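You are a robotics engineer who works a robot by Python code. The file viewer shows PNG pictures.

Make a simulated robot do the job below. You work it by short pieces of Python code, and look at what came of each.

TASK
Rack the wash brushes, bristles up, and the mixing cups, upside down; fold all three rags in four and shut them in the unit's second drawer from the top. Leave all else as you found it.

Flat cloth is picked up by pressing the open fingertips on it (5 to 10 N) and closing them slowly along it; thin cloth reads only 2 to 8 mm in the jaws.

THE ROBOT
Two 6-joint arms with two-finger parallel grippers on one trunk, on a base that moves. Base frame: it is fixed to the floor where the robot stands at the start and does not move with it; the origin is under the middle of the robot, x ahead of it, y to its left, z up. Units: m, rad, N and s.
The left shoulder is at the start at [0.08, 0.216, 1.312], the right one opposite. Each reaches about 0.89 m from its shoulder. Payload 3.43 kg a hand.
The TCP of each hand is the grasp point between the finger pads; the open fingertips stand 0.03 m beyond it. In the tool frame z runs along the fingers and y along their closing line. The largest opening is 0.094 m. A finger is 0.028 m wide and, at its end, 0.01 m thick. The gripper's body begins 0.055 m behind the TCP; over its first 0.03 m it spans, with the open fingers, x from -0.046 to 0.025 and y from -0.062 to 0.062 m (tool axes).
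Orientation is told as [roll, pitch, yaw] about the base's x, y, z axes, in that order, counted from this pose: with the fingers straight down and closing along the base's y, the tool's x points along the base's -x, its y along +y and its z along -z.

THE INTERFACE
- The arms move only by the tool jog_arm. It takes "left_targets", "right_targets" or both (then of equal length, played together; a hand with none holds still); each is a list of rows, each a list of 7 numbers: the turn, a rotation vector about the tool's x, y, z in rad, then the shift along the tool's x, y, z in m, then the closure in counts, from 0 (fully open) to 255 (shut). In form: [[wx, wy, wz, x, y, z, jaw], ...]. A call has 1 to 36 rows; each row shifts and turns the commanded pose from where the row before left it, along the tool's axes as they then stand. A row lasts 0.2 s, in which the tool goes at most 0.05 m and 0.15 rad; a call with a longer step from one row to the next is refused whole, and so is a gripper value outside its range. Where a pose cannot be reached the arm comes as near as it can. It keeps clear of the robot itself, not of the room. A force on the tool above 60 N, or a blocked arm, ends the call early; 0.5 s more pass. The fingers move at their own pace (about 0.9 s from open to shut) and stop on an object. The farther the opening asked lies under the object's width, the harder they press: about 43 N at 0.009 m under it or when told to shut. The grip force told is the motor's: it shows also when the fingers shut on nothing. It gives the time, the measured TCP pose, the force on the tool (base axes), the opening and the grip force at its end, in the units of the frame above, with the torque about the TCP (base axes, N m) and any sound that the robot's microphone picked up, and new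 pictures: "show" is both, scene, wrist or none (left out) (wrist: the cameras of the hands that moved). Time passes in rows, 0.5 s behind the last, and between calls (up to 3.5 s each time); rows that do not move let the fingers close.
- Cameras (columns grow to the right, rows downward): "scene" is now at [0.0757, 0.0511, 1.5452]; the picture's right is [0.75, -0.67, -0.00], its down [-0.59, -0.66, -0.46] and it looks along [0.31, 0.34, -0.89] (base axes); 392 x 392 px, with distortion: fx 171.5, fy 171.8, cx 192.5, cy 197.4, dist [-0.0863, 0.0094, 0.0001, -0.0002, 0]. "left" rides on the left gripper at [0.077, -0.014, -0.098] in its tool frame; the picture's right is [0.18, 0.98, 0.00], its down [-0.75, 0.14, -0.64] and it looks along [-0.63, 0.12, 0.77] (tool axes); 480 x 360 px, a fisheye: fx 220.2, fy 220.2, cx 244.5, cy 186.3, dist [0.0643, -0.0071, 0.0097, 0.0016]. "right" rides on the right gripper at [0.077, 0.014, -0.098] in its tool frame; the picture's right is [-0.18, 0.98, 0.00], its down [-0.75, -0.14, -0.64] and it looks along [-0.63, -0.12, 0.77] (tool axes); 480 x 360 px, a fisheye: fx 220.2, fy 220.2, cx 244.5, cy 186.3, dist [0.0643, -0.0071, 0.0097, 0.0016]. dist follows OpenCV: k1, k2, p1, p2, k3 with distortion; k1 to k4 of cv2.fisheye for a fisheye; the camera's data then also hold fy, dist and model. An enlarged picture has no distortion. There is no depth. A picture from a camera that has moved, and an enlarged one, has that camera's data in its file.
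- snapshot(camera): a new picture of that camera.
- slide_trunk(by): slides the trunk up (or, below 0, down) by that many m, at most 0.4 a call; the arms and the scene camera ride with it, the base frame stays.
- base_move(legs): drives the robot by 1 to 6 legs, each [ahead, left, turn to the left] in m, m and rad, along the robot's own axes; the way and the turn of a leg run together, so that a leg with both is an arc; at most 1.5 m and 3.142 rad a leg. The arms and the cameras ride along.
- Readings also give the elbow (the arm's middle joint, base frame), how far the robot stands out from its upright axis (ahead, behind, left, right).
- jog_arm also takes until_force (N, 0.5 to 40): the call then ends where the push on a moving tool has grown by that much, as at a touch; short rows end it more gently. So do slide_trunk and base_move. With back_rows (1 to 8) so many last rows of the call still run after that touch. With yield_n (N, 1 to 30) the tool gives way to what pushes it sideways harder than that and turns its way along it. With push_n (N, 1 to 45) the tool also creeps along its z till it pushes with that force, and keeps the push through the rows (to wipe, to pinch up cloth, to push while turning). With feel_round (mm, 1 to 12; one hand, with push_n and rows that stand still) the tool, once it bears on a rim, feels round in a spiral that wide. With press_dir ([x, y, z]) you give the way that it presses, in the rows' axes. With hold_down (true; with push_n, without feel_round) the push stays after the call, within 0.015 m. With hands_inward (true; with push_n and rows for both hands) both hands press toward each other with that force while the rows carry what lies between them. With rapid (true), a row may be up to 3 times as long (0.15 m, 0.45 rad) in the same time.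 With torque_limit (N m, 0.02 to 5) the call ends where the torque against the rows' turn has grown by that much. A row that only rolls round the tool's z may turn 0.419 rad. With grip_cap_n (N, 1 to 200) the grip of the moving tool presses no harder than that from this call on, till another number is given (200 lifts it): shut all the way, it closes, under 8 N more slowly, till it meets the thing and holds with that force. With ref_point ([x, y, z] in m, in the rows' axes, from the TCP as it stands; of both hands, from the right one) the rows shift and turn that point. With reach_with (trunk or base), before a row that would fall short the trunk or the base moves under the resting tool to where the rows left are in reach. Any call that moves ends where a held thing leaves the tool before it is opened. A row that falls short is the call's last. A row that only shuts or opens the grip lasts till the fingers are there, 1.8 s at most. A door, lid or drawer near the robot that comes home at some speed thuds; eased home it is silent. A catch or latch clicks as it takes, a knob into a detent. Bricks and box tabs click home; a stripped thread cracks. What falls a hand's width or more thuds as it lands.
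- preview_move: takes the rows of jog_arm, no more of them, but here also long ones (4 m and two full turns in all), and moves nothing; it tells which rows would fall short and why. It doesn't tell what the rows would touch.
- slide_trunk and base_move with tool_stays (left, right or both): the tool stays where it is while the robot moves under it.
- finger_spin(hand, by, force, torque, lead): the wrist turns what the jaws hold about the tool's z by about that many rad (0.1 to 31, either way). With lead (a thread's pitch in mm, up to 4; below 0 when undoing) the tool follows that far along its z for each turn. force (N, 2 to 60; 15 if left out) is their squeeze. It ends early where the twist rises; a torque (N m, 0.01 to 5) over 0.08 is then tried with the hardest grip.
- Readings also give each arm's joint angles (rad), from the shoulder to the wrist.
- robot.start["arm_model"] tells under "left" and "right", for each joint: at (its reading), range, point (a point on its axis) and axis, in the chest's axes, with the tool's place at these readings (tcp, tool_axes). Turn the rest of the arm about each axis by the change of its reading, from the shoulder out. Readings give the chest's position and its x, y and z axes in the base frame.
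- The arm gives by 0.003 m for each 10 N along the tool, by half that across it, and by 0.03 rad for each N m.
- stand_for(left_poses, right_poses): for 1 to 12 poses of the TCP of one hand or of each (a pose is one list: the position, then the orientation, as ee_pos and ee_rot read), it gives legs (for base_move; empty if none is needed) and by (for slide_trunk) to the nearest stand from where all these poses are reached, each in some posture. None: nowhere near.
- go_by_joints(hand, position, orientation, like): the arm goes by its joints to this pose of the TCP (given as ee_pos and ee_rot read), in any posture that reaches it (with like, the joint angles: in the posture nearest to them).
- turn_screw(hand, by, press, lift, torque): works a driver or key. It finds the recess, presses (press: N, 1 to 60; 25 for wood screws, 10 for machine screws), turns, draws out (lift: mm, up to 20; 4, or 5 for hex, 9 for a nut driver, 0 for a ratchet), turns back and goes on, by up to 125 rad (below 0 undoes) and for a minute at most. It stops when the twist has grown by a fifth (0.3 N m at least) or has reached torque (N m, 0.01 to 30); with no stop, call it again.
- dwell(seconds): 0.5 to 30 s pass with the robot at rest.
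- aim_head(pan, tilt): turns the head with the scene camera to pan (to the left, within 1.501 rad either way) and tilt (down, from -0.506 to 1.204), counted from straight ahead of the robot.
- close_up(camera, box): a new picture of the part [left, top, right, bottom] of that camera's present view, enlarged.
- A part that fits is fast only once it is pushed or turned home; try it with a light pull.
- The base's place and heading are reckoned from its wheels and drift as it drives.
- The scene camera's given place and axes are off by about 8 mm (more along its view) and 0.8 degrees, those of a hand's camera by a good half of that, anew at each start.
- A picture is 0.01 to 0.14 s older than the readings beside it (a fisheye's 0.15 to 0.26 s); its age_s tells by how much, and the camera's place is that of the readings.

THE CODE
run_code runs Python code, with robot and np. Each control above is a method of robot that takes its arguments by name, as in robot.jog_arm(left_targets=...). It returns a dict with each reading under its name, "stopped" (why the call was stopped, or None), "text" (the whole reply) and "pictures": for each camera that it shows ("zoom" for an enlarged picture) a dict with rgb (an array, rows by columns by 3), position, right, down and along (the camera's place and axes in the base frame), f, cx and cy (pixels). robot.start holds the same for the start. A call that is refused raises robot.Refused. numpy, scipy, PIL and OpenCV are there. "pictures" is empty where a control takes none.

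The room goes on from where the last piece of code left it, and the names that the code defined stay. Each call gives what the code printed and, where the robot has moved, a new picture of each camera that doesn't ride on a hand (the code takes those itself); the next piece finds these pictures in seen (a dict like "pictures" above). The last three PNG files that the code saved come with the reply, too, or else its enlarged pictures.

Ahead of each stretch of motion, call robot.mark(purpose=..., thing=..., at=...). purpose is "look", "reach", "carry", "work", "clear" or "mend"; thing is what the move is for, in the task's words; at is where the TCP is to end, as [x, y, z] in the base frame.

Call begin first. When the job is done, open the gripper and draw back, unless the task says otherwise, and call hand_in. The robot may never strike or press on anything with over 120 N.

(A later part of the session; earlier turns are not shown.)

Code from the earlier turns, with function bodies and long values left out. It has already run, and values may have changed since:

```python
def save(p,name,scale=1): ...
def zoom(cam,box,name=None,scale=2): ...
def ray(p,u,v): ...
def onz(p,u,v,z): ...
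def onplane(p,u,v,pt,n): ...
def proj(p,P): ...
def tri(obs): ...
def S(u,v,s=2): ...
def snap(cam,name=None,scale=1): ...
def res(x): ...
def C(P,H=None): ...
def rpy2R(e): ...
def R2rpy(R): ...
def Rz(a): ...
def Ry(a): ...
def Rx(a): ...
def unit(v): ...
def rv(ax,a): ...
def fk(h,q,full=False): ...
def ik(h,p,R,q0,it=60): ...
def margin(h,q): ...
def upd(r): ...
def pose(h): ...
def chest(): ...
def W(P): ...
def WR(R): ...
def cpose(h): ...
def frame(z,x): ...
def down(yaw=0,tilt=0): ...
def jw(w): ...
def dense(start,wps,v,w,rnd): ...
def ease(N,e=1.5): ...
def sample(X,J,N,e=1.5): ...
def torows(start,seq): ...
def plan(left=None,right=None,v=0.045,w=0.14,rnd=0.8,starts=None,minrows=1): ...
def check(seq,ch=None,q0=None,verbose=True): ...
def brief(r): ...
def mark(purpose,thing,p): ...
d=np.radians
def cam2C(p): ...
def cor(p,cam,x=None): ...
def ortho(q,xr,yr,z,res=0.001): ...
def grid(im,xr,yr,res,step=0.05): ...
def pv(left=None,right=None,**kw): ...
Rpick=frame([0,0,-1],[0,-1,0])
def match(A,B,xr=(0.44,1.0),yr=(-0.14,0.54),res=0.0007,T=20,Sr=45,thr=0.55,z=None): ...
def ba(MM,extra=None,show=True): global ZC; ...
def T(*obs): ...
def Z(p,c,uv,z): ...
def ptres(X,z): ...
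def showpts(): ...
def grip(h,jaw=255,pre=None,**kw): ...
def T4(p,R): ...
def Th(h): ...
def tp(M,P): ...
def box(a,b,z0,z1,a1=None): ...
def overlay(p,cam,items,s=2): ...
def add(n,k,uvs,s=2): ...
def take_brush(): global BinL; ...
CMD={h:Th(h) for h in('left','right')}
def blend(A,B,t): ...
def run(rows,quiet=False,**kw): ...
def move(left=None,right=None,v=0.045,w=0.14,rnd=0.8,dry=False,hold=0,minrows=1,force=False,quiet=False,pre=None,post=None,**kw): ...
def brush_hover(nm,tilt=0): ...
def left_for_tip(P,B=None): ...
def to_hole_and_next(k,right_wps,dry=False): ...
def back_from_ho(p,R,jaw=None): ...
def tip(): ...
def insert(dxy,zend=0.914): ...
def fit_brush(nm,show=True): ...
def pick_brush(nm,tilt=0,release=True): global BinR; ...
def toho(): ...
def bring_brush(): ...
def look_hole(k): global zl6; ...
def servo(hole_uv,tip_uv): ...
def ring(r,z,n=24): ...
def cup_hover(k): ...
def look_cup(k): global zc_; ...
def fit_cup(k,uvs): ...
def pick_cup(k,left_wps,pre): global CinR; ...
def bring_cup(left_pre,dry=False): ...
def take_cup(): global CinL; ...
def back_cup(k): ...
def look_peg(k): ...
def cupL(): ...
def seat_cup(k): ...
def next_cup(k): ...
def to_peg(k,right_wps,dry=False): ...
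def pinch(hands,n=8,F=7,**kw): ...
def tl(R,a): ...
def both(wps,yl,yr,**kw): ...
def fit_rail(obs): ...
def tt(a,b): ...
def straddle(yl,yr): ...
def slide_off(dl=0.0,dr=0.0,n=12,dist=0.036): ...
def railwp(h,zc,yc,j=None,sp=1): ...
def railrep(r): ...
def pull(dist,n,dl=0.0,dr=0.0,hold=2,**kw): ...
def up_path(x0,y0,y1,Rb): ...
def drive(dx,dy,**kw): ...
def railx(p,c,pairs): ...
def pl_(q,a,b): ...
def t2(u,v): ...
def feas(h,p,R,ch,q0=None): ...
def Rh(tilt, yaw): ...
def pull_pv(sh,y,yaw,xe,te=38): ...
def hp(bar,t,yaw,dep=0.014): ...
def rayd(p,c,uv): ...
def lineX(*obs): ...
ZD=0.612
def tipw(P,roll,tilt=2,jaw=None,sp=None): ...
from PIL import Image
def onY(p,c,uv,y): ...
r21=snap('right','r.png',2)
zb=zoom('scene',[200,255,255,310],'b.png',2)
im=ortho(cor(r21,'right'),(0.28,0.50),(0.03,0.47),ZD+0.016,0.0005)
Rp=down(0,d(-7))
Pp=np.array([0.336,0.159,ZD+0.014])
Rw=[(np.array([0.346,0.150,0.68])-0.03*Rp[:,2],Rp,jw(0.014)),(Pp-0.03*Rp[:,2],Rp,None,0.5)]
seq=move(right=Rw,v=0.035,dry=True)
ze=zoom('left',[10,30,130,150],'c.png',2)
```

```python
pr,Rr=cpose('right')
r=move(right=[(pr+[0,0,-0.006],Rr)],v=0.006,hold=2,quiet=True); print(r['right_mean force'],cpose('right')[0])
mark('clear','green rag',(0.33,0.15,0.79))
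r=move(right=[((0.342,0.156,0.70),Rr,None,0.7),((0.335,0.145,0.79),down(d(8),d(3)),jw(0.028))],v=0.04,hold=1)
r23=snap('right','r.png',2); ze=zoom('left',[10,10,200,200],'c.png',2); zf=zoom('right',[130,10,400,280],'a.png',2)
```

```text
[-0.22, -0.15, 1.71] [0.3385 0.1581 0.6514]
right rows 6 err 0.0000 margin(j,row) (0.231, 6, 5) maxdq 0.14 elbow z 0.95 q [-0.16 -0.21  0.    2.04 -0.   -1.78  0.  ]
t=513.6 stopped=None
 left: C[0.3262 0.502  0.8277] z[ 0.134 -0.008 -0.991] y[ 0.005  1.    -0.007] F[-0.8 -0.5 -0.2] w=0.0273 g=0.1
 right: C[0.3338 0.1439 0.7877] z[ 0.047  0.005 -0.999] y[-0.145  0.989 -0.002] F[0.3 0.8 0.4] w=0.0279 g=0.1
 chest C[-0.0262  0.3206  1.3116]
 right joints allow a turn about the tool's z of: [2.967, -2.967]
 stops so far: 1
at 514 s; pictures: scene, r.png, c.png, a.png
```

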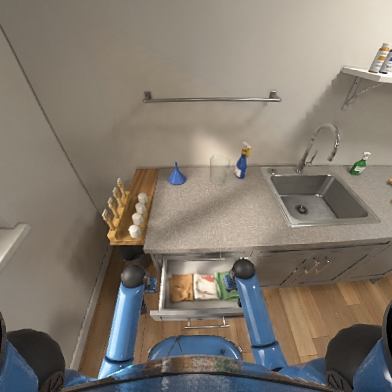

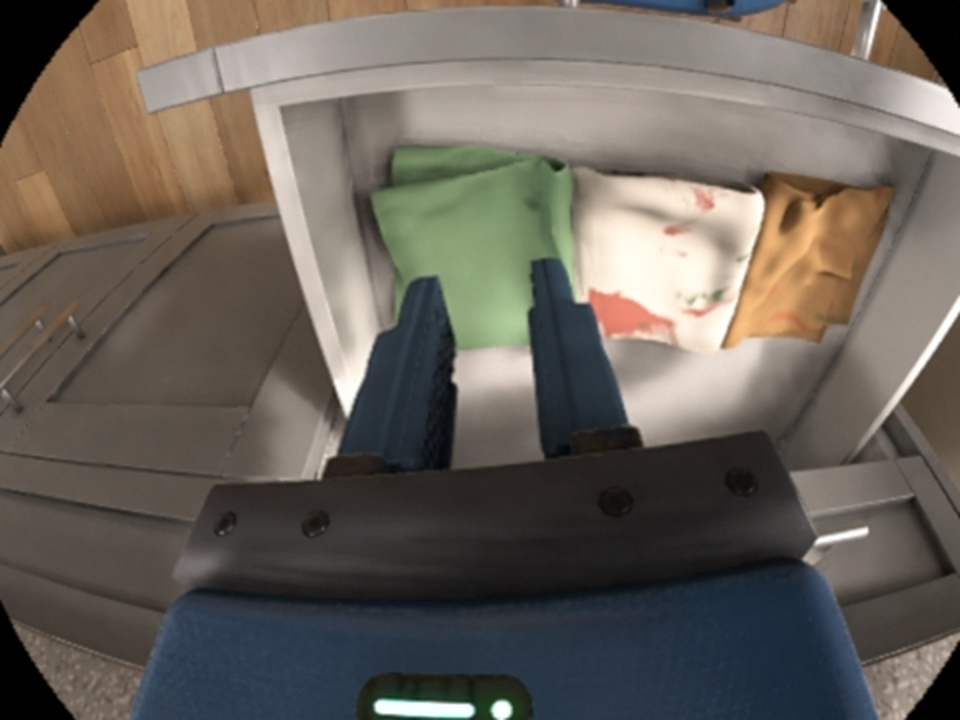

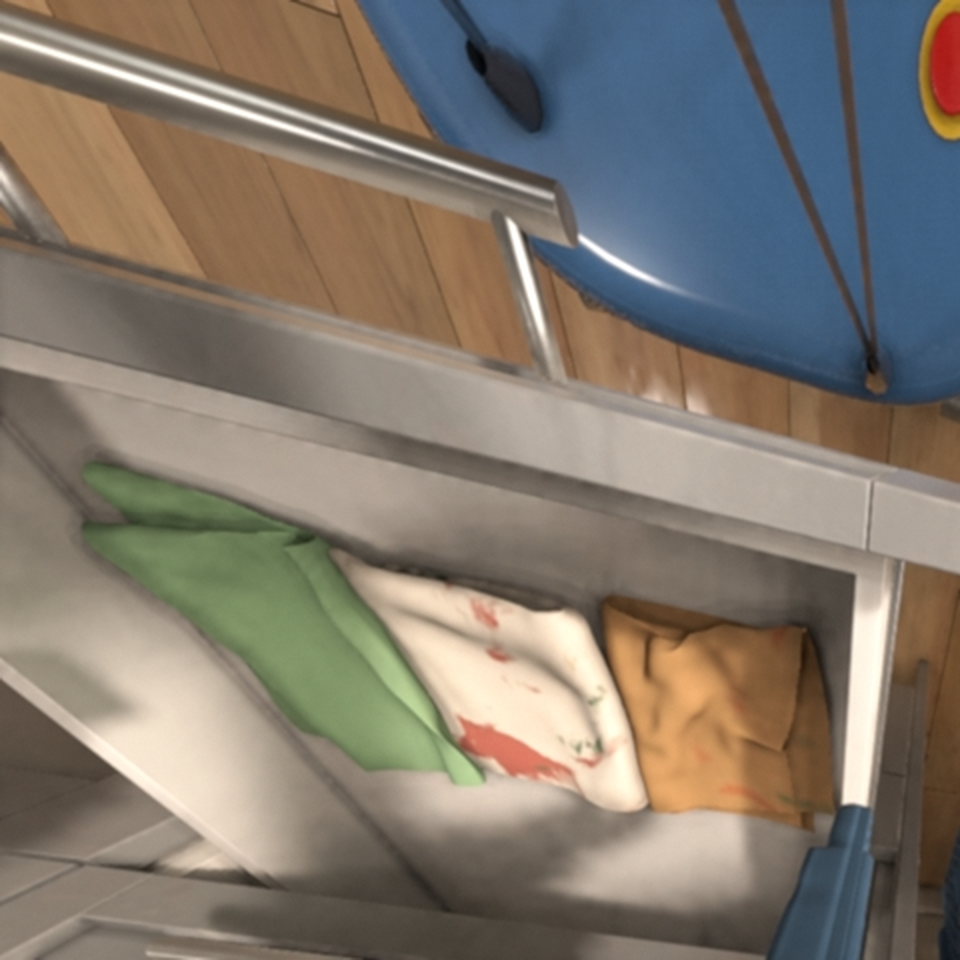

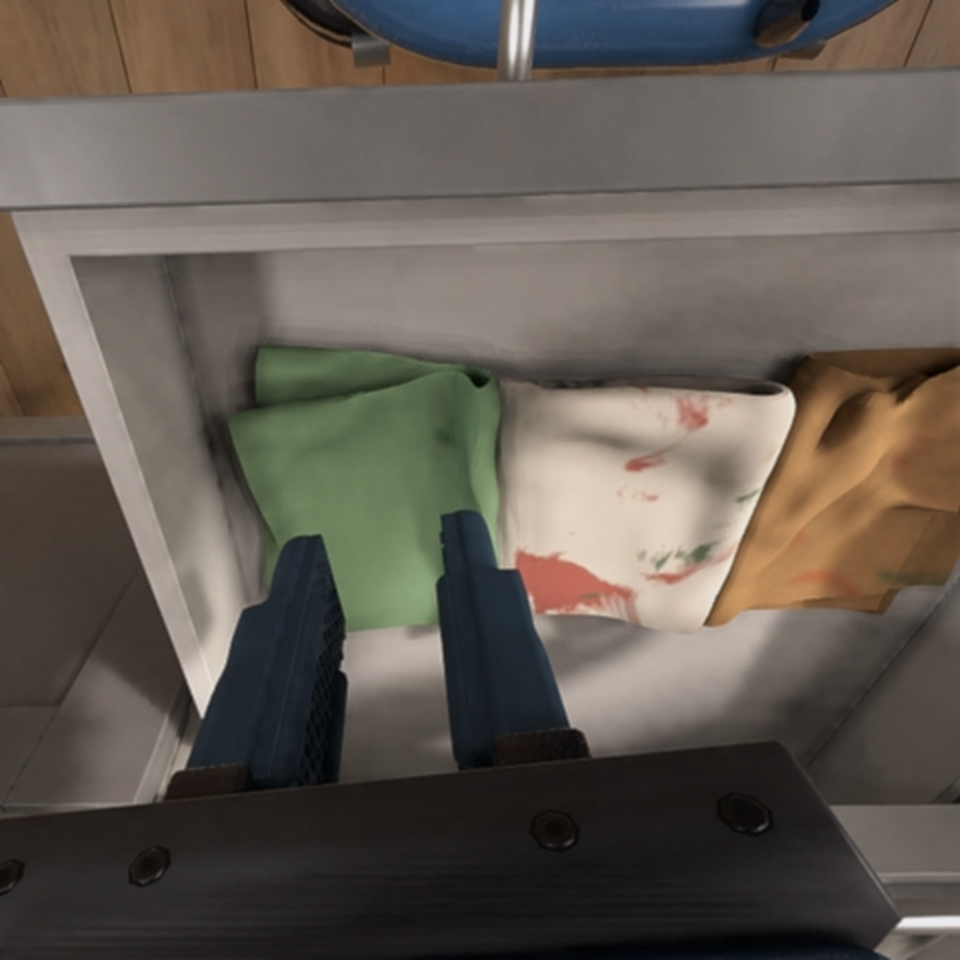

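```python
z24=zoom('scene',[150,250,260,360],'z.png',2)
print('green N',T((zf,'right',(478,388)),(ze,'left',(288,546))))
print('green B',T((zf,'right',(230,419)),(ze,'left',(82,526))))
print('white red',T((zf,'right',(692,412)),(ze,'left',(485,612))))
im=ortho(cor(z24,'scene'),(0.17,0.50),(0.0,0.52),ZD+0.018,0.0006); Image.fromarray(im).save('o.png')
```

```text
green N (array([0.3282, 0.1784, 0.6396]), array([0.5, 0.5]))
green B (array([0.3408, 0.0727, 0.6325]), array([0.1, 0.1]))
white red (array([0.3382, 0.2656, 0.6443]), array([0.6, 0.6]))
at 514 s; pictures: z.png, o.png
```

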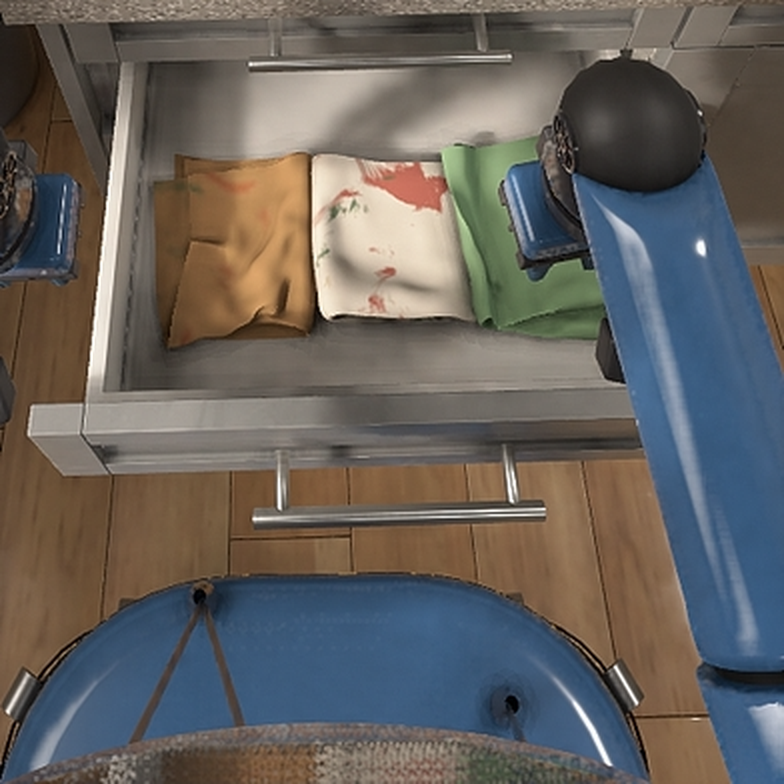

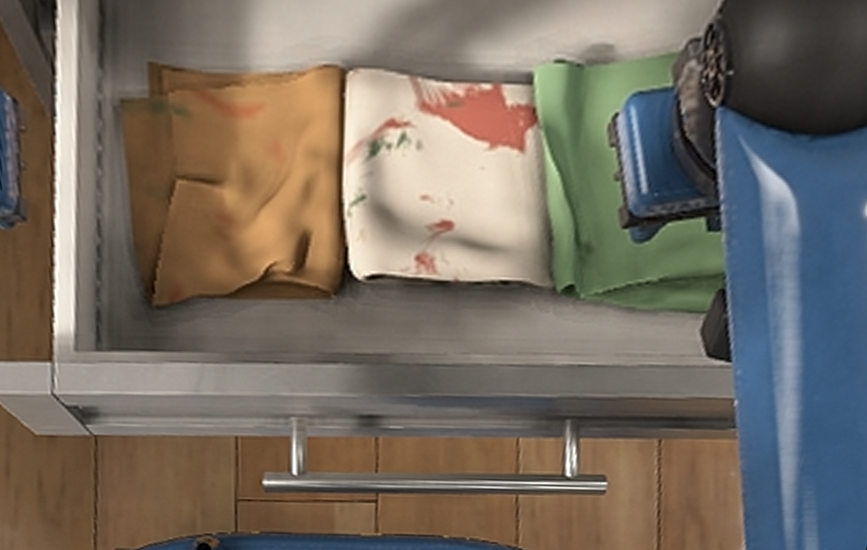

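```python
print('bar left',T((z24,'scene',(253,519)),(ze,'left',(568,212))), Z(z24,'scene',(545,511),0.654))
CMD['right']=Th('right')
barO=np.array([0.2085,0.225,0.654])
g0=hp(barO,36,-16); g1=hp(barO,36,-16,0.05)
Rw=[((0.225,0.155,0.785),tl(Rz(d(-35))@Rpick,22)),(g1[0],g1[1]),(g0[0],g0[1],None,0.4)]
seq=move(right=Rw,v=0.04,dry=True)
for p,R,j in seq['right']:
    tip=p+0.03*R[:,2]; print(np.round(p,3),'tip',np.round(tip,3),'bar in tool',np.round(R.T@(barO-p),3), 'body corner',np.round(p-0.055*R[:,2]-0.062*R[:,1],3))
```

```text
bar left (array([0.2077, 0.3611, 0.6532]), array([0.1, 0.1])) [0.206  0.1607 0.654 ]
right rows 16 err 0.0001 margin(j,row) (0.257, 6, 0) maxdq 0.15 elbow z 0.95 q [-1.07 -0.66  0.    1.76 -0.66 -0.61 -0.15]
every row is in reach
[0.327 0.145 0.788] tip [0.329 0.144 0.758] bar in tool [0.109 0.104 0.125] body corner [0.335 0.084 0.843]
[0.311 0.146 0.787] tip [0.314 0.146 0.757] bar in tool [0.086 0.114 0.119] body corner [0.323 0.088 0.845]
[0.295 0.148 0.787] tip [0.3   0.147 0.757] bar in tool [0.063 0.118 0.114] body corner [0.311 0.093 0.847]
[0.279 0.15  0.786] tip [0.285 0.149 0.757] bar in tool [0.04  0.119 0.112] body corner [0.298 0.099 0.849]
[0.262 0.151 0.786] tip [0.27  0.15  0.757] bar in tool [0.019 0.115 0.111] body corner [0.285 0.105 0.851]
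[0.247 0.153 0.785] tip [0.256 0.152 0.757] bar in tool [0.001 0.107 0.111] body corner [0.271 0.111 0.852]
[0.232 0.156 0.782] tip [0.243 0.156 0.754] bar in tool [-0.014  0.096  0.111] body corner [0.258 0.119 0.851]
[0.221 0.162 0.772] tip [0.233 0.163 0.745] bar in tool [-0.021  0.082  0.105] body corner [0.247 0.129 0.844]
[0.212 0.172 0.758] tip [0.226 0.174 0.731] bar in tool [-0.022  0.065  0.094] body corner [0.238 0.142 0.831]
[0.204 0.181 0.742] tip [0.219 0.185 0.716] bar in tool [-0.02   0.048  0.083] body corner [0.229 0.156 0.817]
[0.196 0.191 0.726] tip [0.212 0.196 0.701] bar in tool [-0.016  0.032  0.072] body corner [0.22  0.169 0.802]
[0.189 0.201 0.71 ] tip [0.205 0.207 0.685] bar in tool [-0.01   0.016  0.061] body corner [0.211 0.182 0.787]
[0.186 0.209 0.695] tip [0.203 0.217 0.671] bar in tool [-0.003  0.005  0.049] body corner [0.206 0.193 0.773]
[0.189 0.215 0.682] tip [0.206 0.223 0.658] bar in tool [-0.     0.001  0.035] body corner [0.209 0.2   0.761]
[0.197 0.219 0.67 ] tip [0.214 0.228 0.647] bar in tool [-0.    0.    0.02] body corner [0.216 0.204 0.749]
[0.201 0.221 0.665] tip [0.218 0.229 0.642] bar in tool [-0.    -0.     0.014] body corner [0.22  0.206 0.744]
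at 514 s; pictures: scene
```

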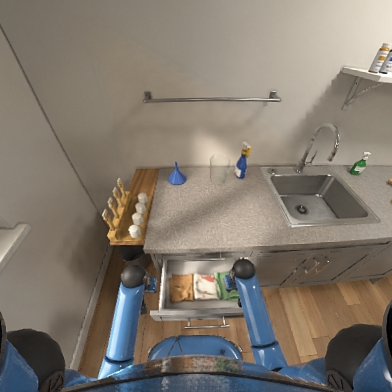

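```python
barO=np.array([0.2078,0.225,0.6536])
g0=hp(barO,36,-16); g1=hp(barO,36,-16,0.052)
Rw=[((0.198,0.145,0.785),tl(Rz(d(-35))@Rpick,20)),(g1[0],g1[1]),(g0[0],g0[1],None,0.4)]
seq=move(right=Rw,v=0.04,dry=True)
cl=[]
for p,R,j in seq['right']:
    pts=[p+a*R[:,2]+b*R[:,1]+c*R[:,0] for a,b in ((0.03,0.024),(0.03,-0.024),(0.0,0.034),(0.0,-0.034),(-0.055,0.062),(-0.055,-0.062)) for c in (-0.014,0.014)]
    cl.append(min(np.hypot(max(0.238-q[0],q[0]-0.264,0),max(q[2]-0.726,0)) for q in pts if q[2]>0.69 or q[0]>0.245))
print(np.round(cl,3))
assert min(cl)>0.008
mark('reach','second drawer handle',g0[0])
r=move(right=Rw,v=0.04,post={'right':255})
r25=snap('right','r.png',2)
```

```text
right rows 16 err 0.0001 margin(j,row) (0.257, 6, 0) maxdq 0.15 elbow z 0.95 q [-1.08 -0.66  0.    1.75 -0.67 -0.61 -0.14]
every row is in reach
[0.054 0.037 0.027 0.026 0.028 0.031 0.033 0.027 0.017 0.012 0.016 0.019 0.026 0.02  0.017 0.022]
right rows 16 err 0.0001 margin(j,row) (0.257, 6, 0) maxdq 0.15 elbow z 0.95 q [-1.08 -0.66  0.    1.75 -0.67 -0.61 -0.14]
t=518.0 stopped=None
 left: C[0.3262 0.5019 0.8278] z[ 0.134 -0.008 -0.991] y[ 0.005  1.    -0.007] F[ 0.1 -0.4  0.2] w=0.0273 g=0.0
 right: C[0.2007 0.2216 0.6643] z[ 0.565  0.278 -0.777] y[-0.81   0.007 -0.587] F[-3.5  2.4 -1.8] w=0.0115 g=43.0
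 chest C[-0.0261  0.3204  1.3114]
 right joints allow a turn about the tool's z of: [1.396, -2.793]
 stops so far: 1
at 518 s; pictures: scene, r.png
```

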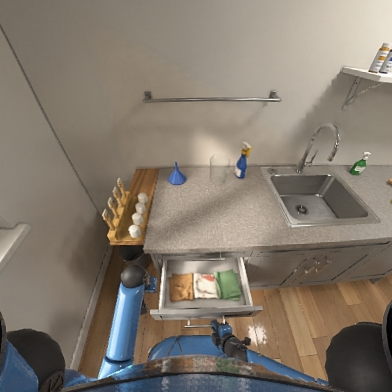

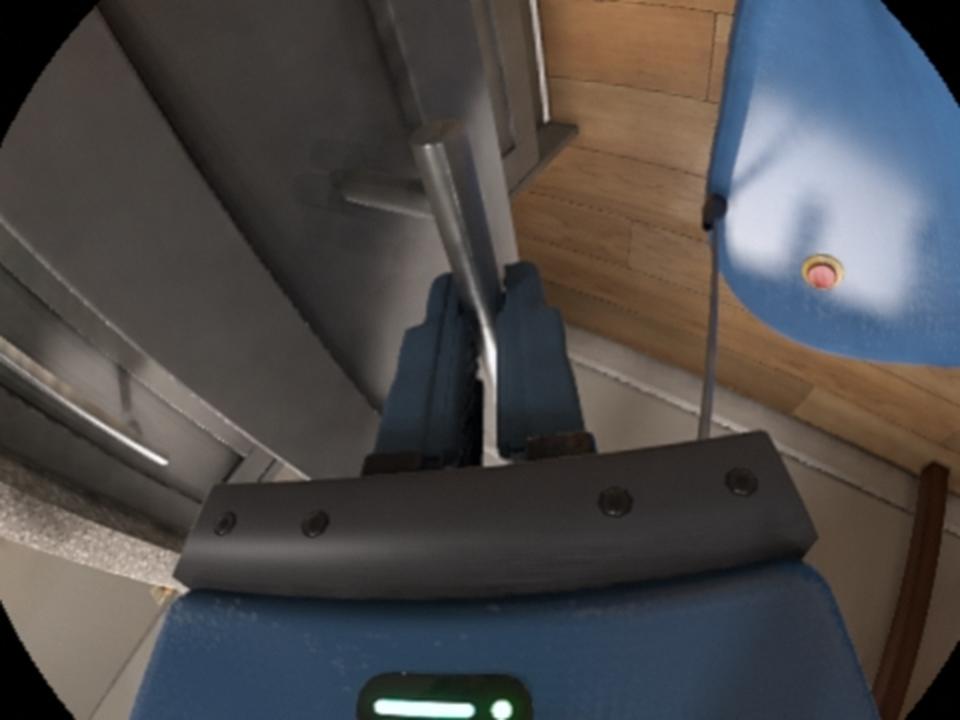

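```python
z26=zoom('scene',[160,250,255,330],'z.png',2)
b1=np.array([0.448,0.2245,0.6538]); b2=np.array([0.468,0.2245,0.6538])
Rw=[hp(b1,50,-16)]
seq=move(right=Rw,v=0.018,dry=True); assert len(seq['right'])<30
mark('work','second drawer, push shut',hp((0.4603,0.2245,0.6538),50,-16)[0])
r=move(right=Rw,v=0.018)
if np.linalg.norm(r['right_contact_force'])<20:
    r=move(right=[hp(b2,50,-16)],v=0.003,until_force=9)
    print(r['text'][:500])
z27=zoom('scene',[150,230,260,340],'z2.png',2); l27=snap('left','l.png',2)
```

```text
right rows 15 err 0.0001 margin(j,row) (0.497, 2, 0) maxdq 0.20 elbow z 0.95 q [-0.27 -0.19  0.    1.35  0.31 -0.27 -1.71]
every row is in reach
right rows 15 err 0.0001 margin(j,row) (0.497, 2, 0) maxdq 0.20 elbow z 0.95 q [-0.27 -0.19  0.    1.35  0.31 -0.27 -1.71]
t=521.3 stopped=None
 left: C[0.3259 0.5003 0.8289] z[ 0.134 -0.006 -0.991] y[ 0.005  1.    -0.005] F[0.3 0.1 0.9] w=0.0273 g=0.1
 right: C[0.4421 0.2203 0.6633] z[ 0.732  0.277 -0.623] y[-0.649  0.004 -0.761] F[ 1.  -3.1 -5.3] w=0.0116 g=42.4
 chest C[-0.0245  0.3202  1.313 ]
 right joints allow a turn about the tool's z of: [4.712, -1.222]
 stops so far: 1
right rows 8 err 0.0000 margin(j,row) (0.966, 2, 0) maxdq 0.01 elbow z 0.95 q [-0.25 -0.14  0.    1.3   0.36 -0.28 -1.77]
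t=523.3 stopped=stopped in row 8 (right hand): the force on the tool changed by as much as was asked; the commanded pose now lies on the row's line, as far along as the tool got
 left: C[0.3253 0.5024 0.8273] z[ 0.139 -0.007 -0.99 ] y[ 0.003  1.    -0.007] F[-0.3 -0.1 -0.3] w=0.0273 g=0.0
 right: C[0.4505 0.2194 0.6631] z[ 0.736  0.274 -0.619] y[-0.645  0.003 -0.765] F[-5.7 -0.5  0.5] w=0.0116 g=43.0
 chest C[-0.0263  0.3206  1.3129]
 right joints allow a turn about the tool's z of: [4.712, -1.222]
 heard: click
 stops so far: 1
 stopped in row 8 (right hand): the force on the tool changed by as much as was asked; the commanded pose now lies on the row's line, as far along as the tool got
t: 523.3
left_ee_pos: [0.145, 0.5807, 0.8273]
left_ee_rot: [-0.007, -0.139, 0.328]
left_contact_force: [-0.2, -0.2, -0.3]
left_torque: [0.0, 0.01, 0.01]
left_width: 0.0273
left_gripper_force: 0.0
left_joint angles: [-0.112, -0.29, 0.0, 2.218, -0.01, -1.792, 0.122]
left_elbow: [-0.1878, 0.5117, 0.9543]
right_ee_pos: [0.3551, 0.3535, 0.6631]
right_ee_rot: [-0.89, -0.18, 2.113]
right_contact_force: [-5.2, -2.3, 0.5]
right_torque: [0.3, 0.14, 0.48]
right_width: 0.0116
right_gripper_force: 43.0
right
at 523 s; pictures: scene, z.png, z2.png, l.png
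```

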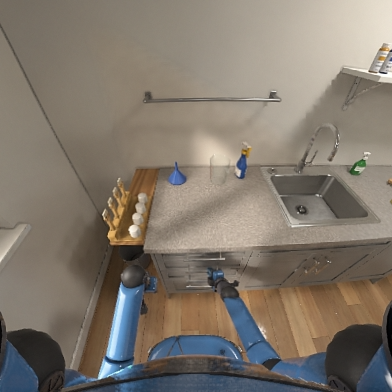

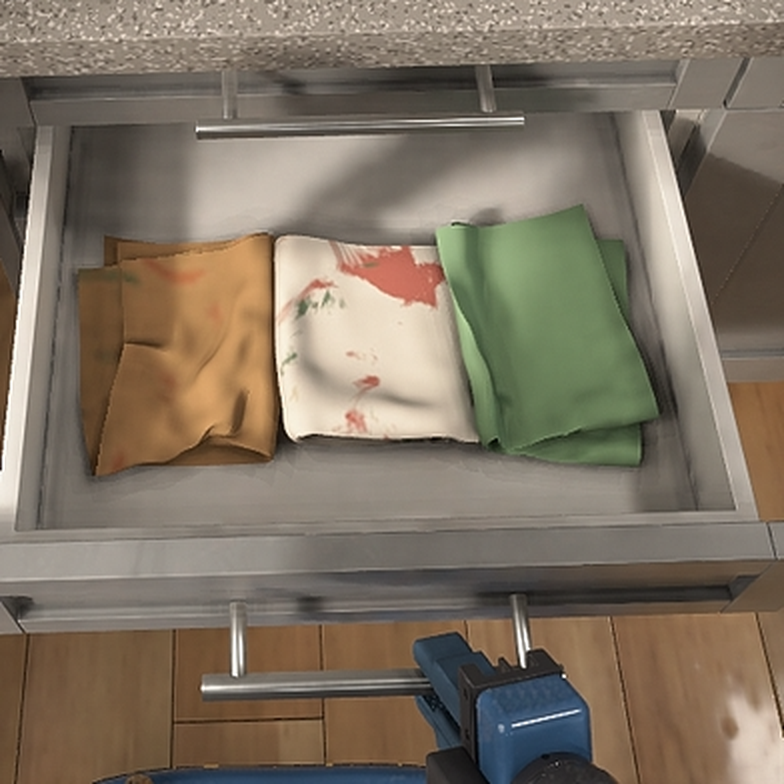

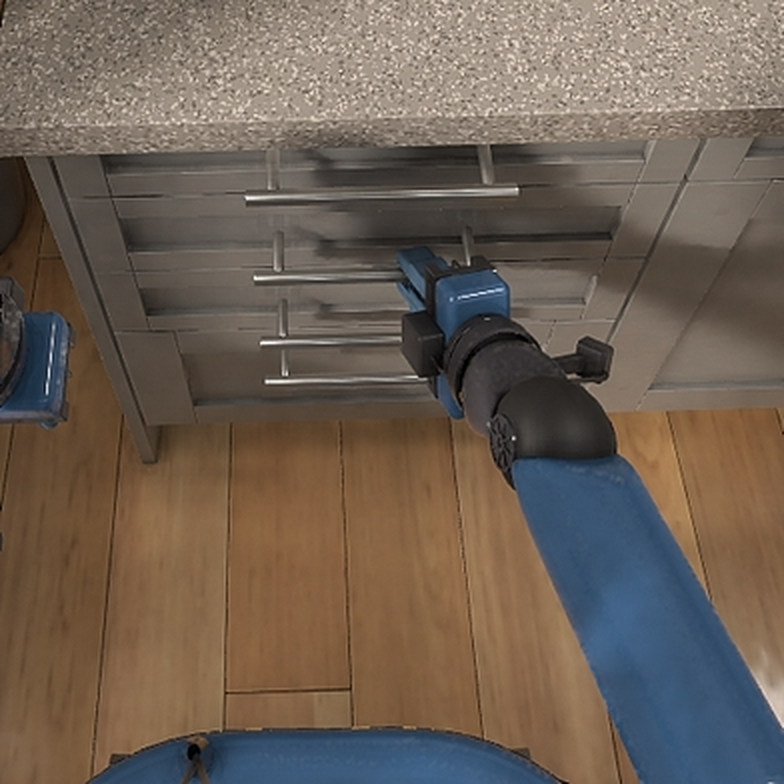

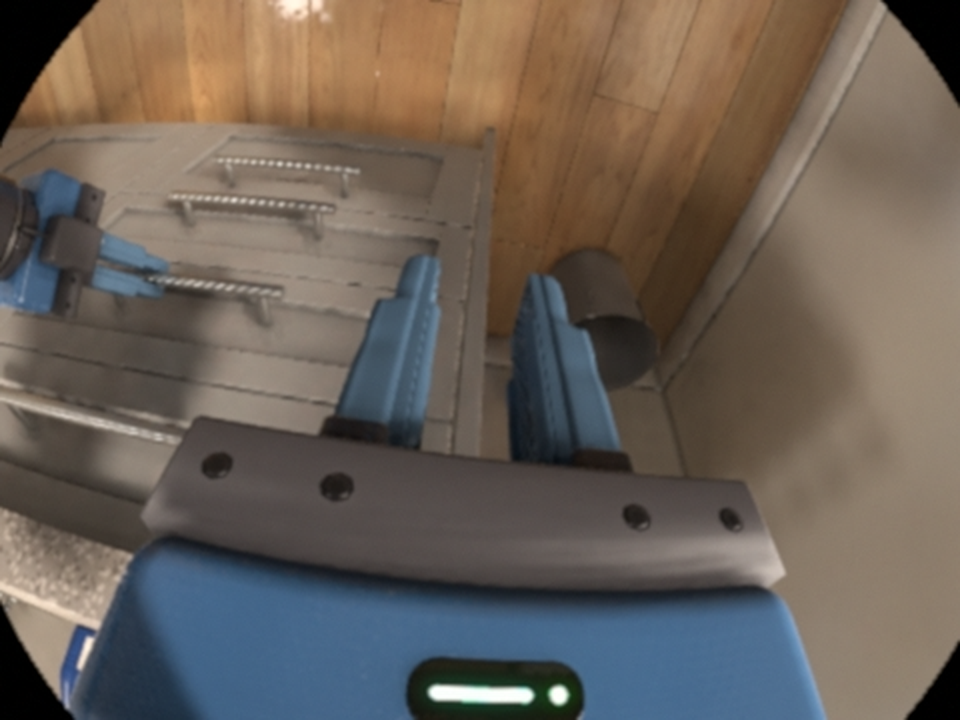

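```python
for h in CMD: CMD[h]=Th(h)
pr,Rr=cpose('right'); pl,Rl=cpose('left')
Rw=[(pr-0.04*Rr[:,2],Rr,None,0.5),((0.31,0.14,0.78),Rh(42,-8),0)]
Lw=[(pl,Rl,0)]
mark('clear','second drawer handle',(0.31,0.14,0.78))
r=move(left=Lw,right=Rw,v=0.04,pre={'right':jw(0.026)},hold=1)
s=snap('scene','s.png',2); za=zoom('scene',[95,165,165,255],'a.png',2); zb=zoom('scene',[150,230,260,340],'b.png',2)
```

```text
left rows 8 err 0.0000 margin(j,row) (0.223, 6, 0) maxdq 0.01 elbow z 0.96 q [-0.11 -0.29  0.    2.22 -0.01 -1.78  0.12]
right rows 8 err 0.0001 margin(j,row) (0.457, 4, 7) maxdq 0.13 elbow z 0.95 q [-0.08 -0.64  0.    2.11  0.14 -0.73 -1.63]
t=526.5 stopped=None
 left: C[0.3256 0.5023 0.8272] z[ 0.137 -0.007 -0.991] y[ 0.003  1.    -0.007] F[-0.4 -0.6  0.5] w=0.0939 g=0.2
 right: C[0.3105 0.1384 0.781 ] z[ 0.663  0.139 -0.736] y[-0.743  0.001 -0.669] F[-1.2  0.4 -0.8] w=0.0933 g=0.1
 chest C[-0.0268  0.321   1.3124]
 left joints allow a turn about the tool's z of: [3.142, -2.793]
 right joints allow a turn about the tool's z of: [4.538, -1.396]
 stops so far: 1
at 527 s; pictures: scene, s.png, a.png, b.png
```

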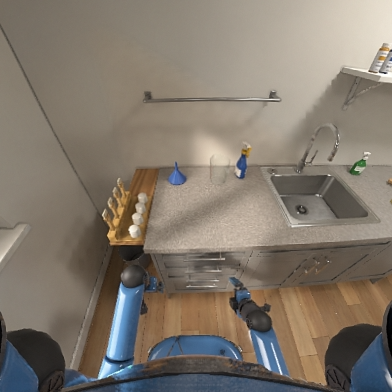

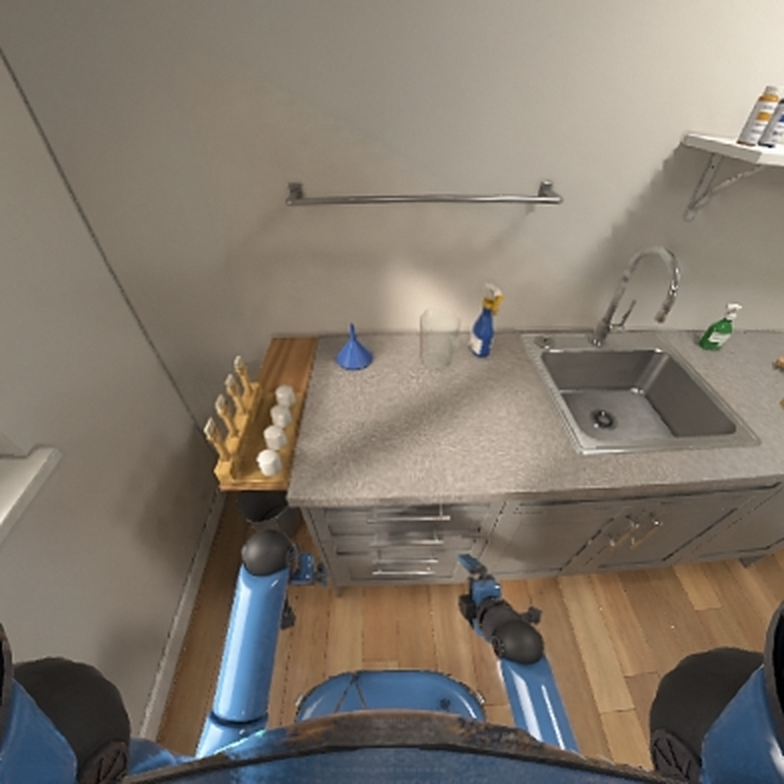

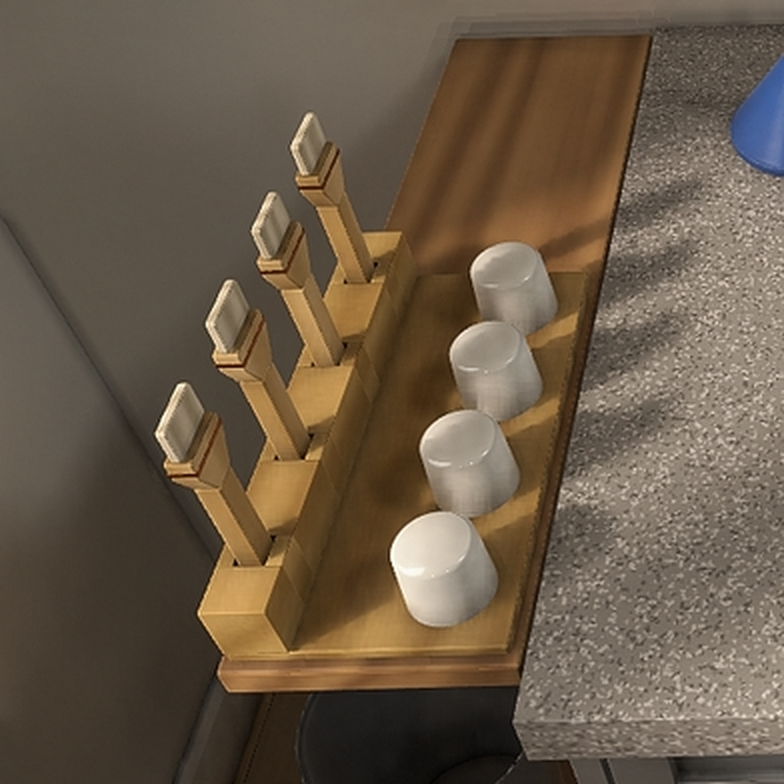

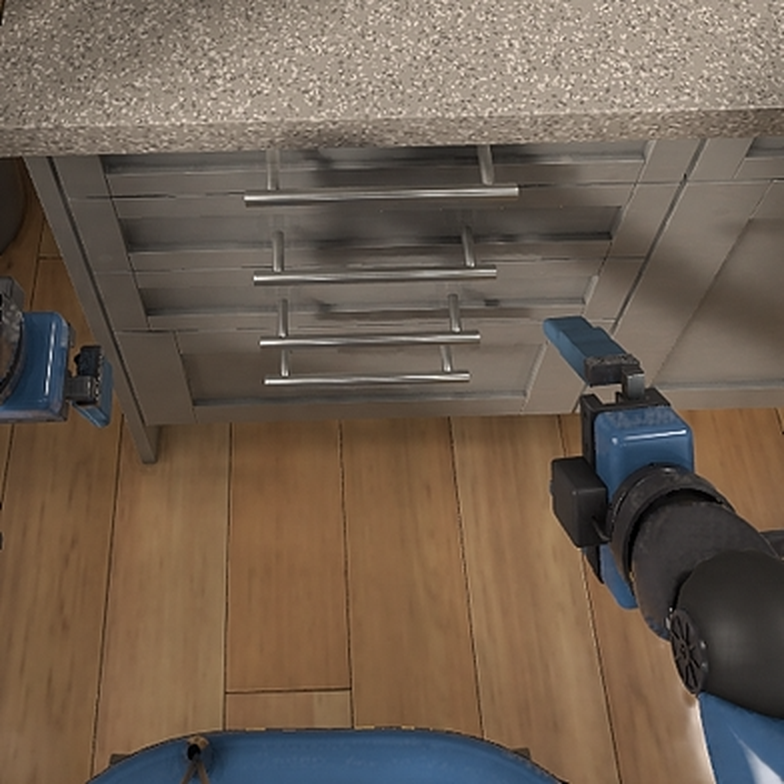

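Request:
hand_in()

```text
Handed in.
```

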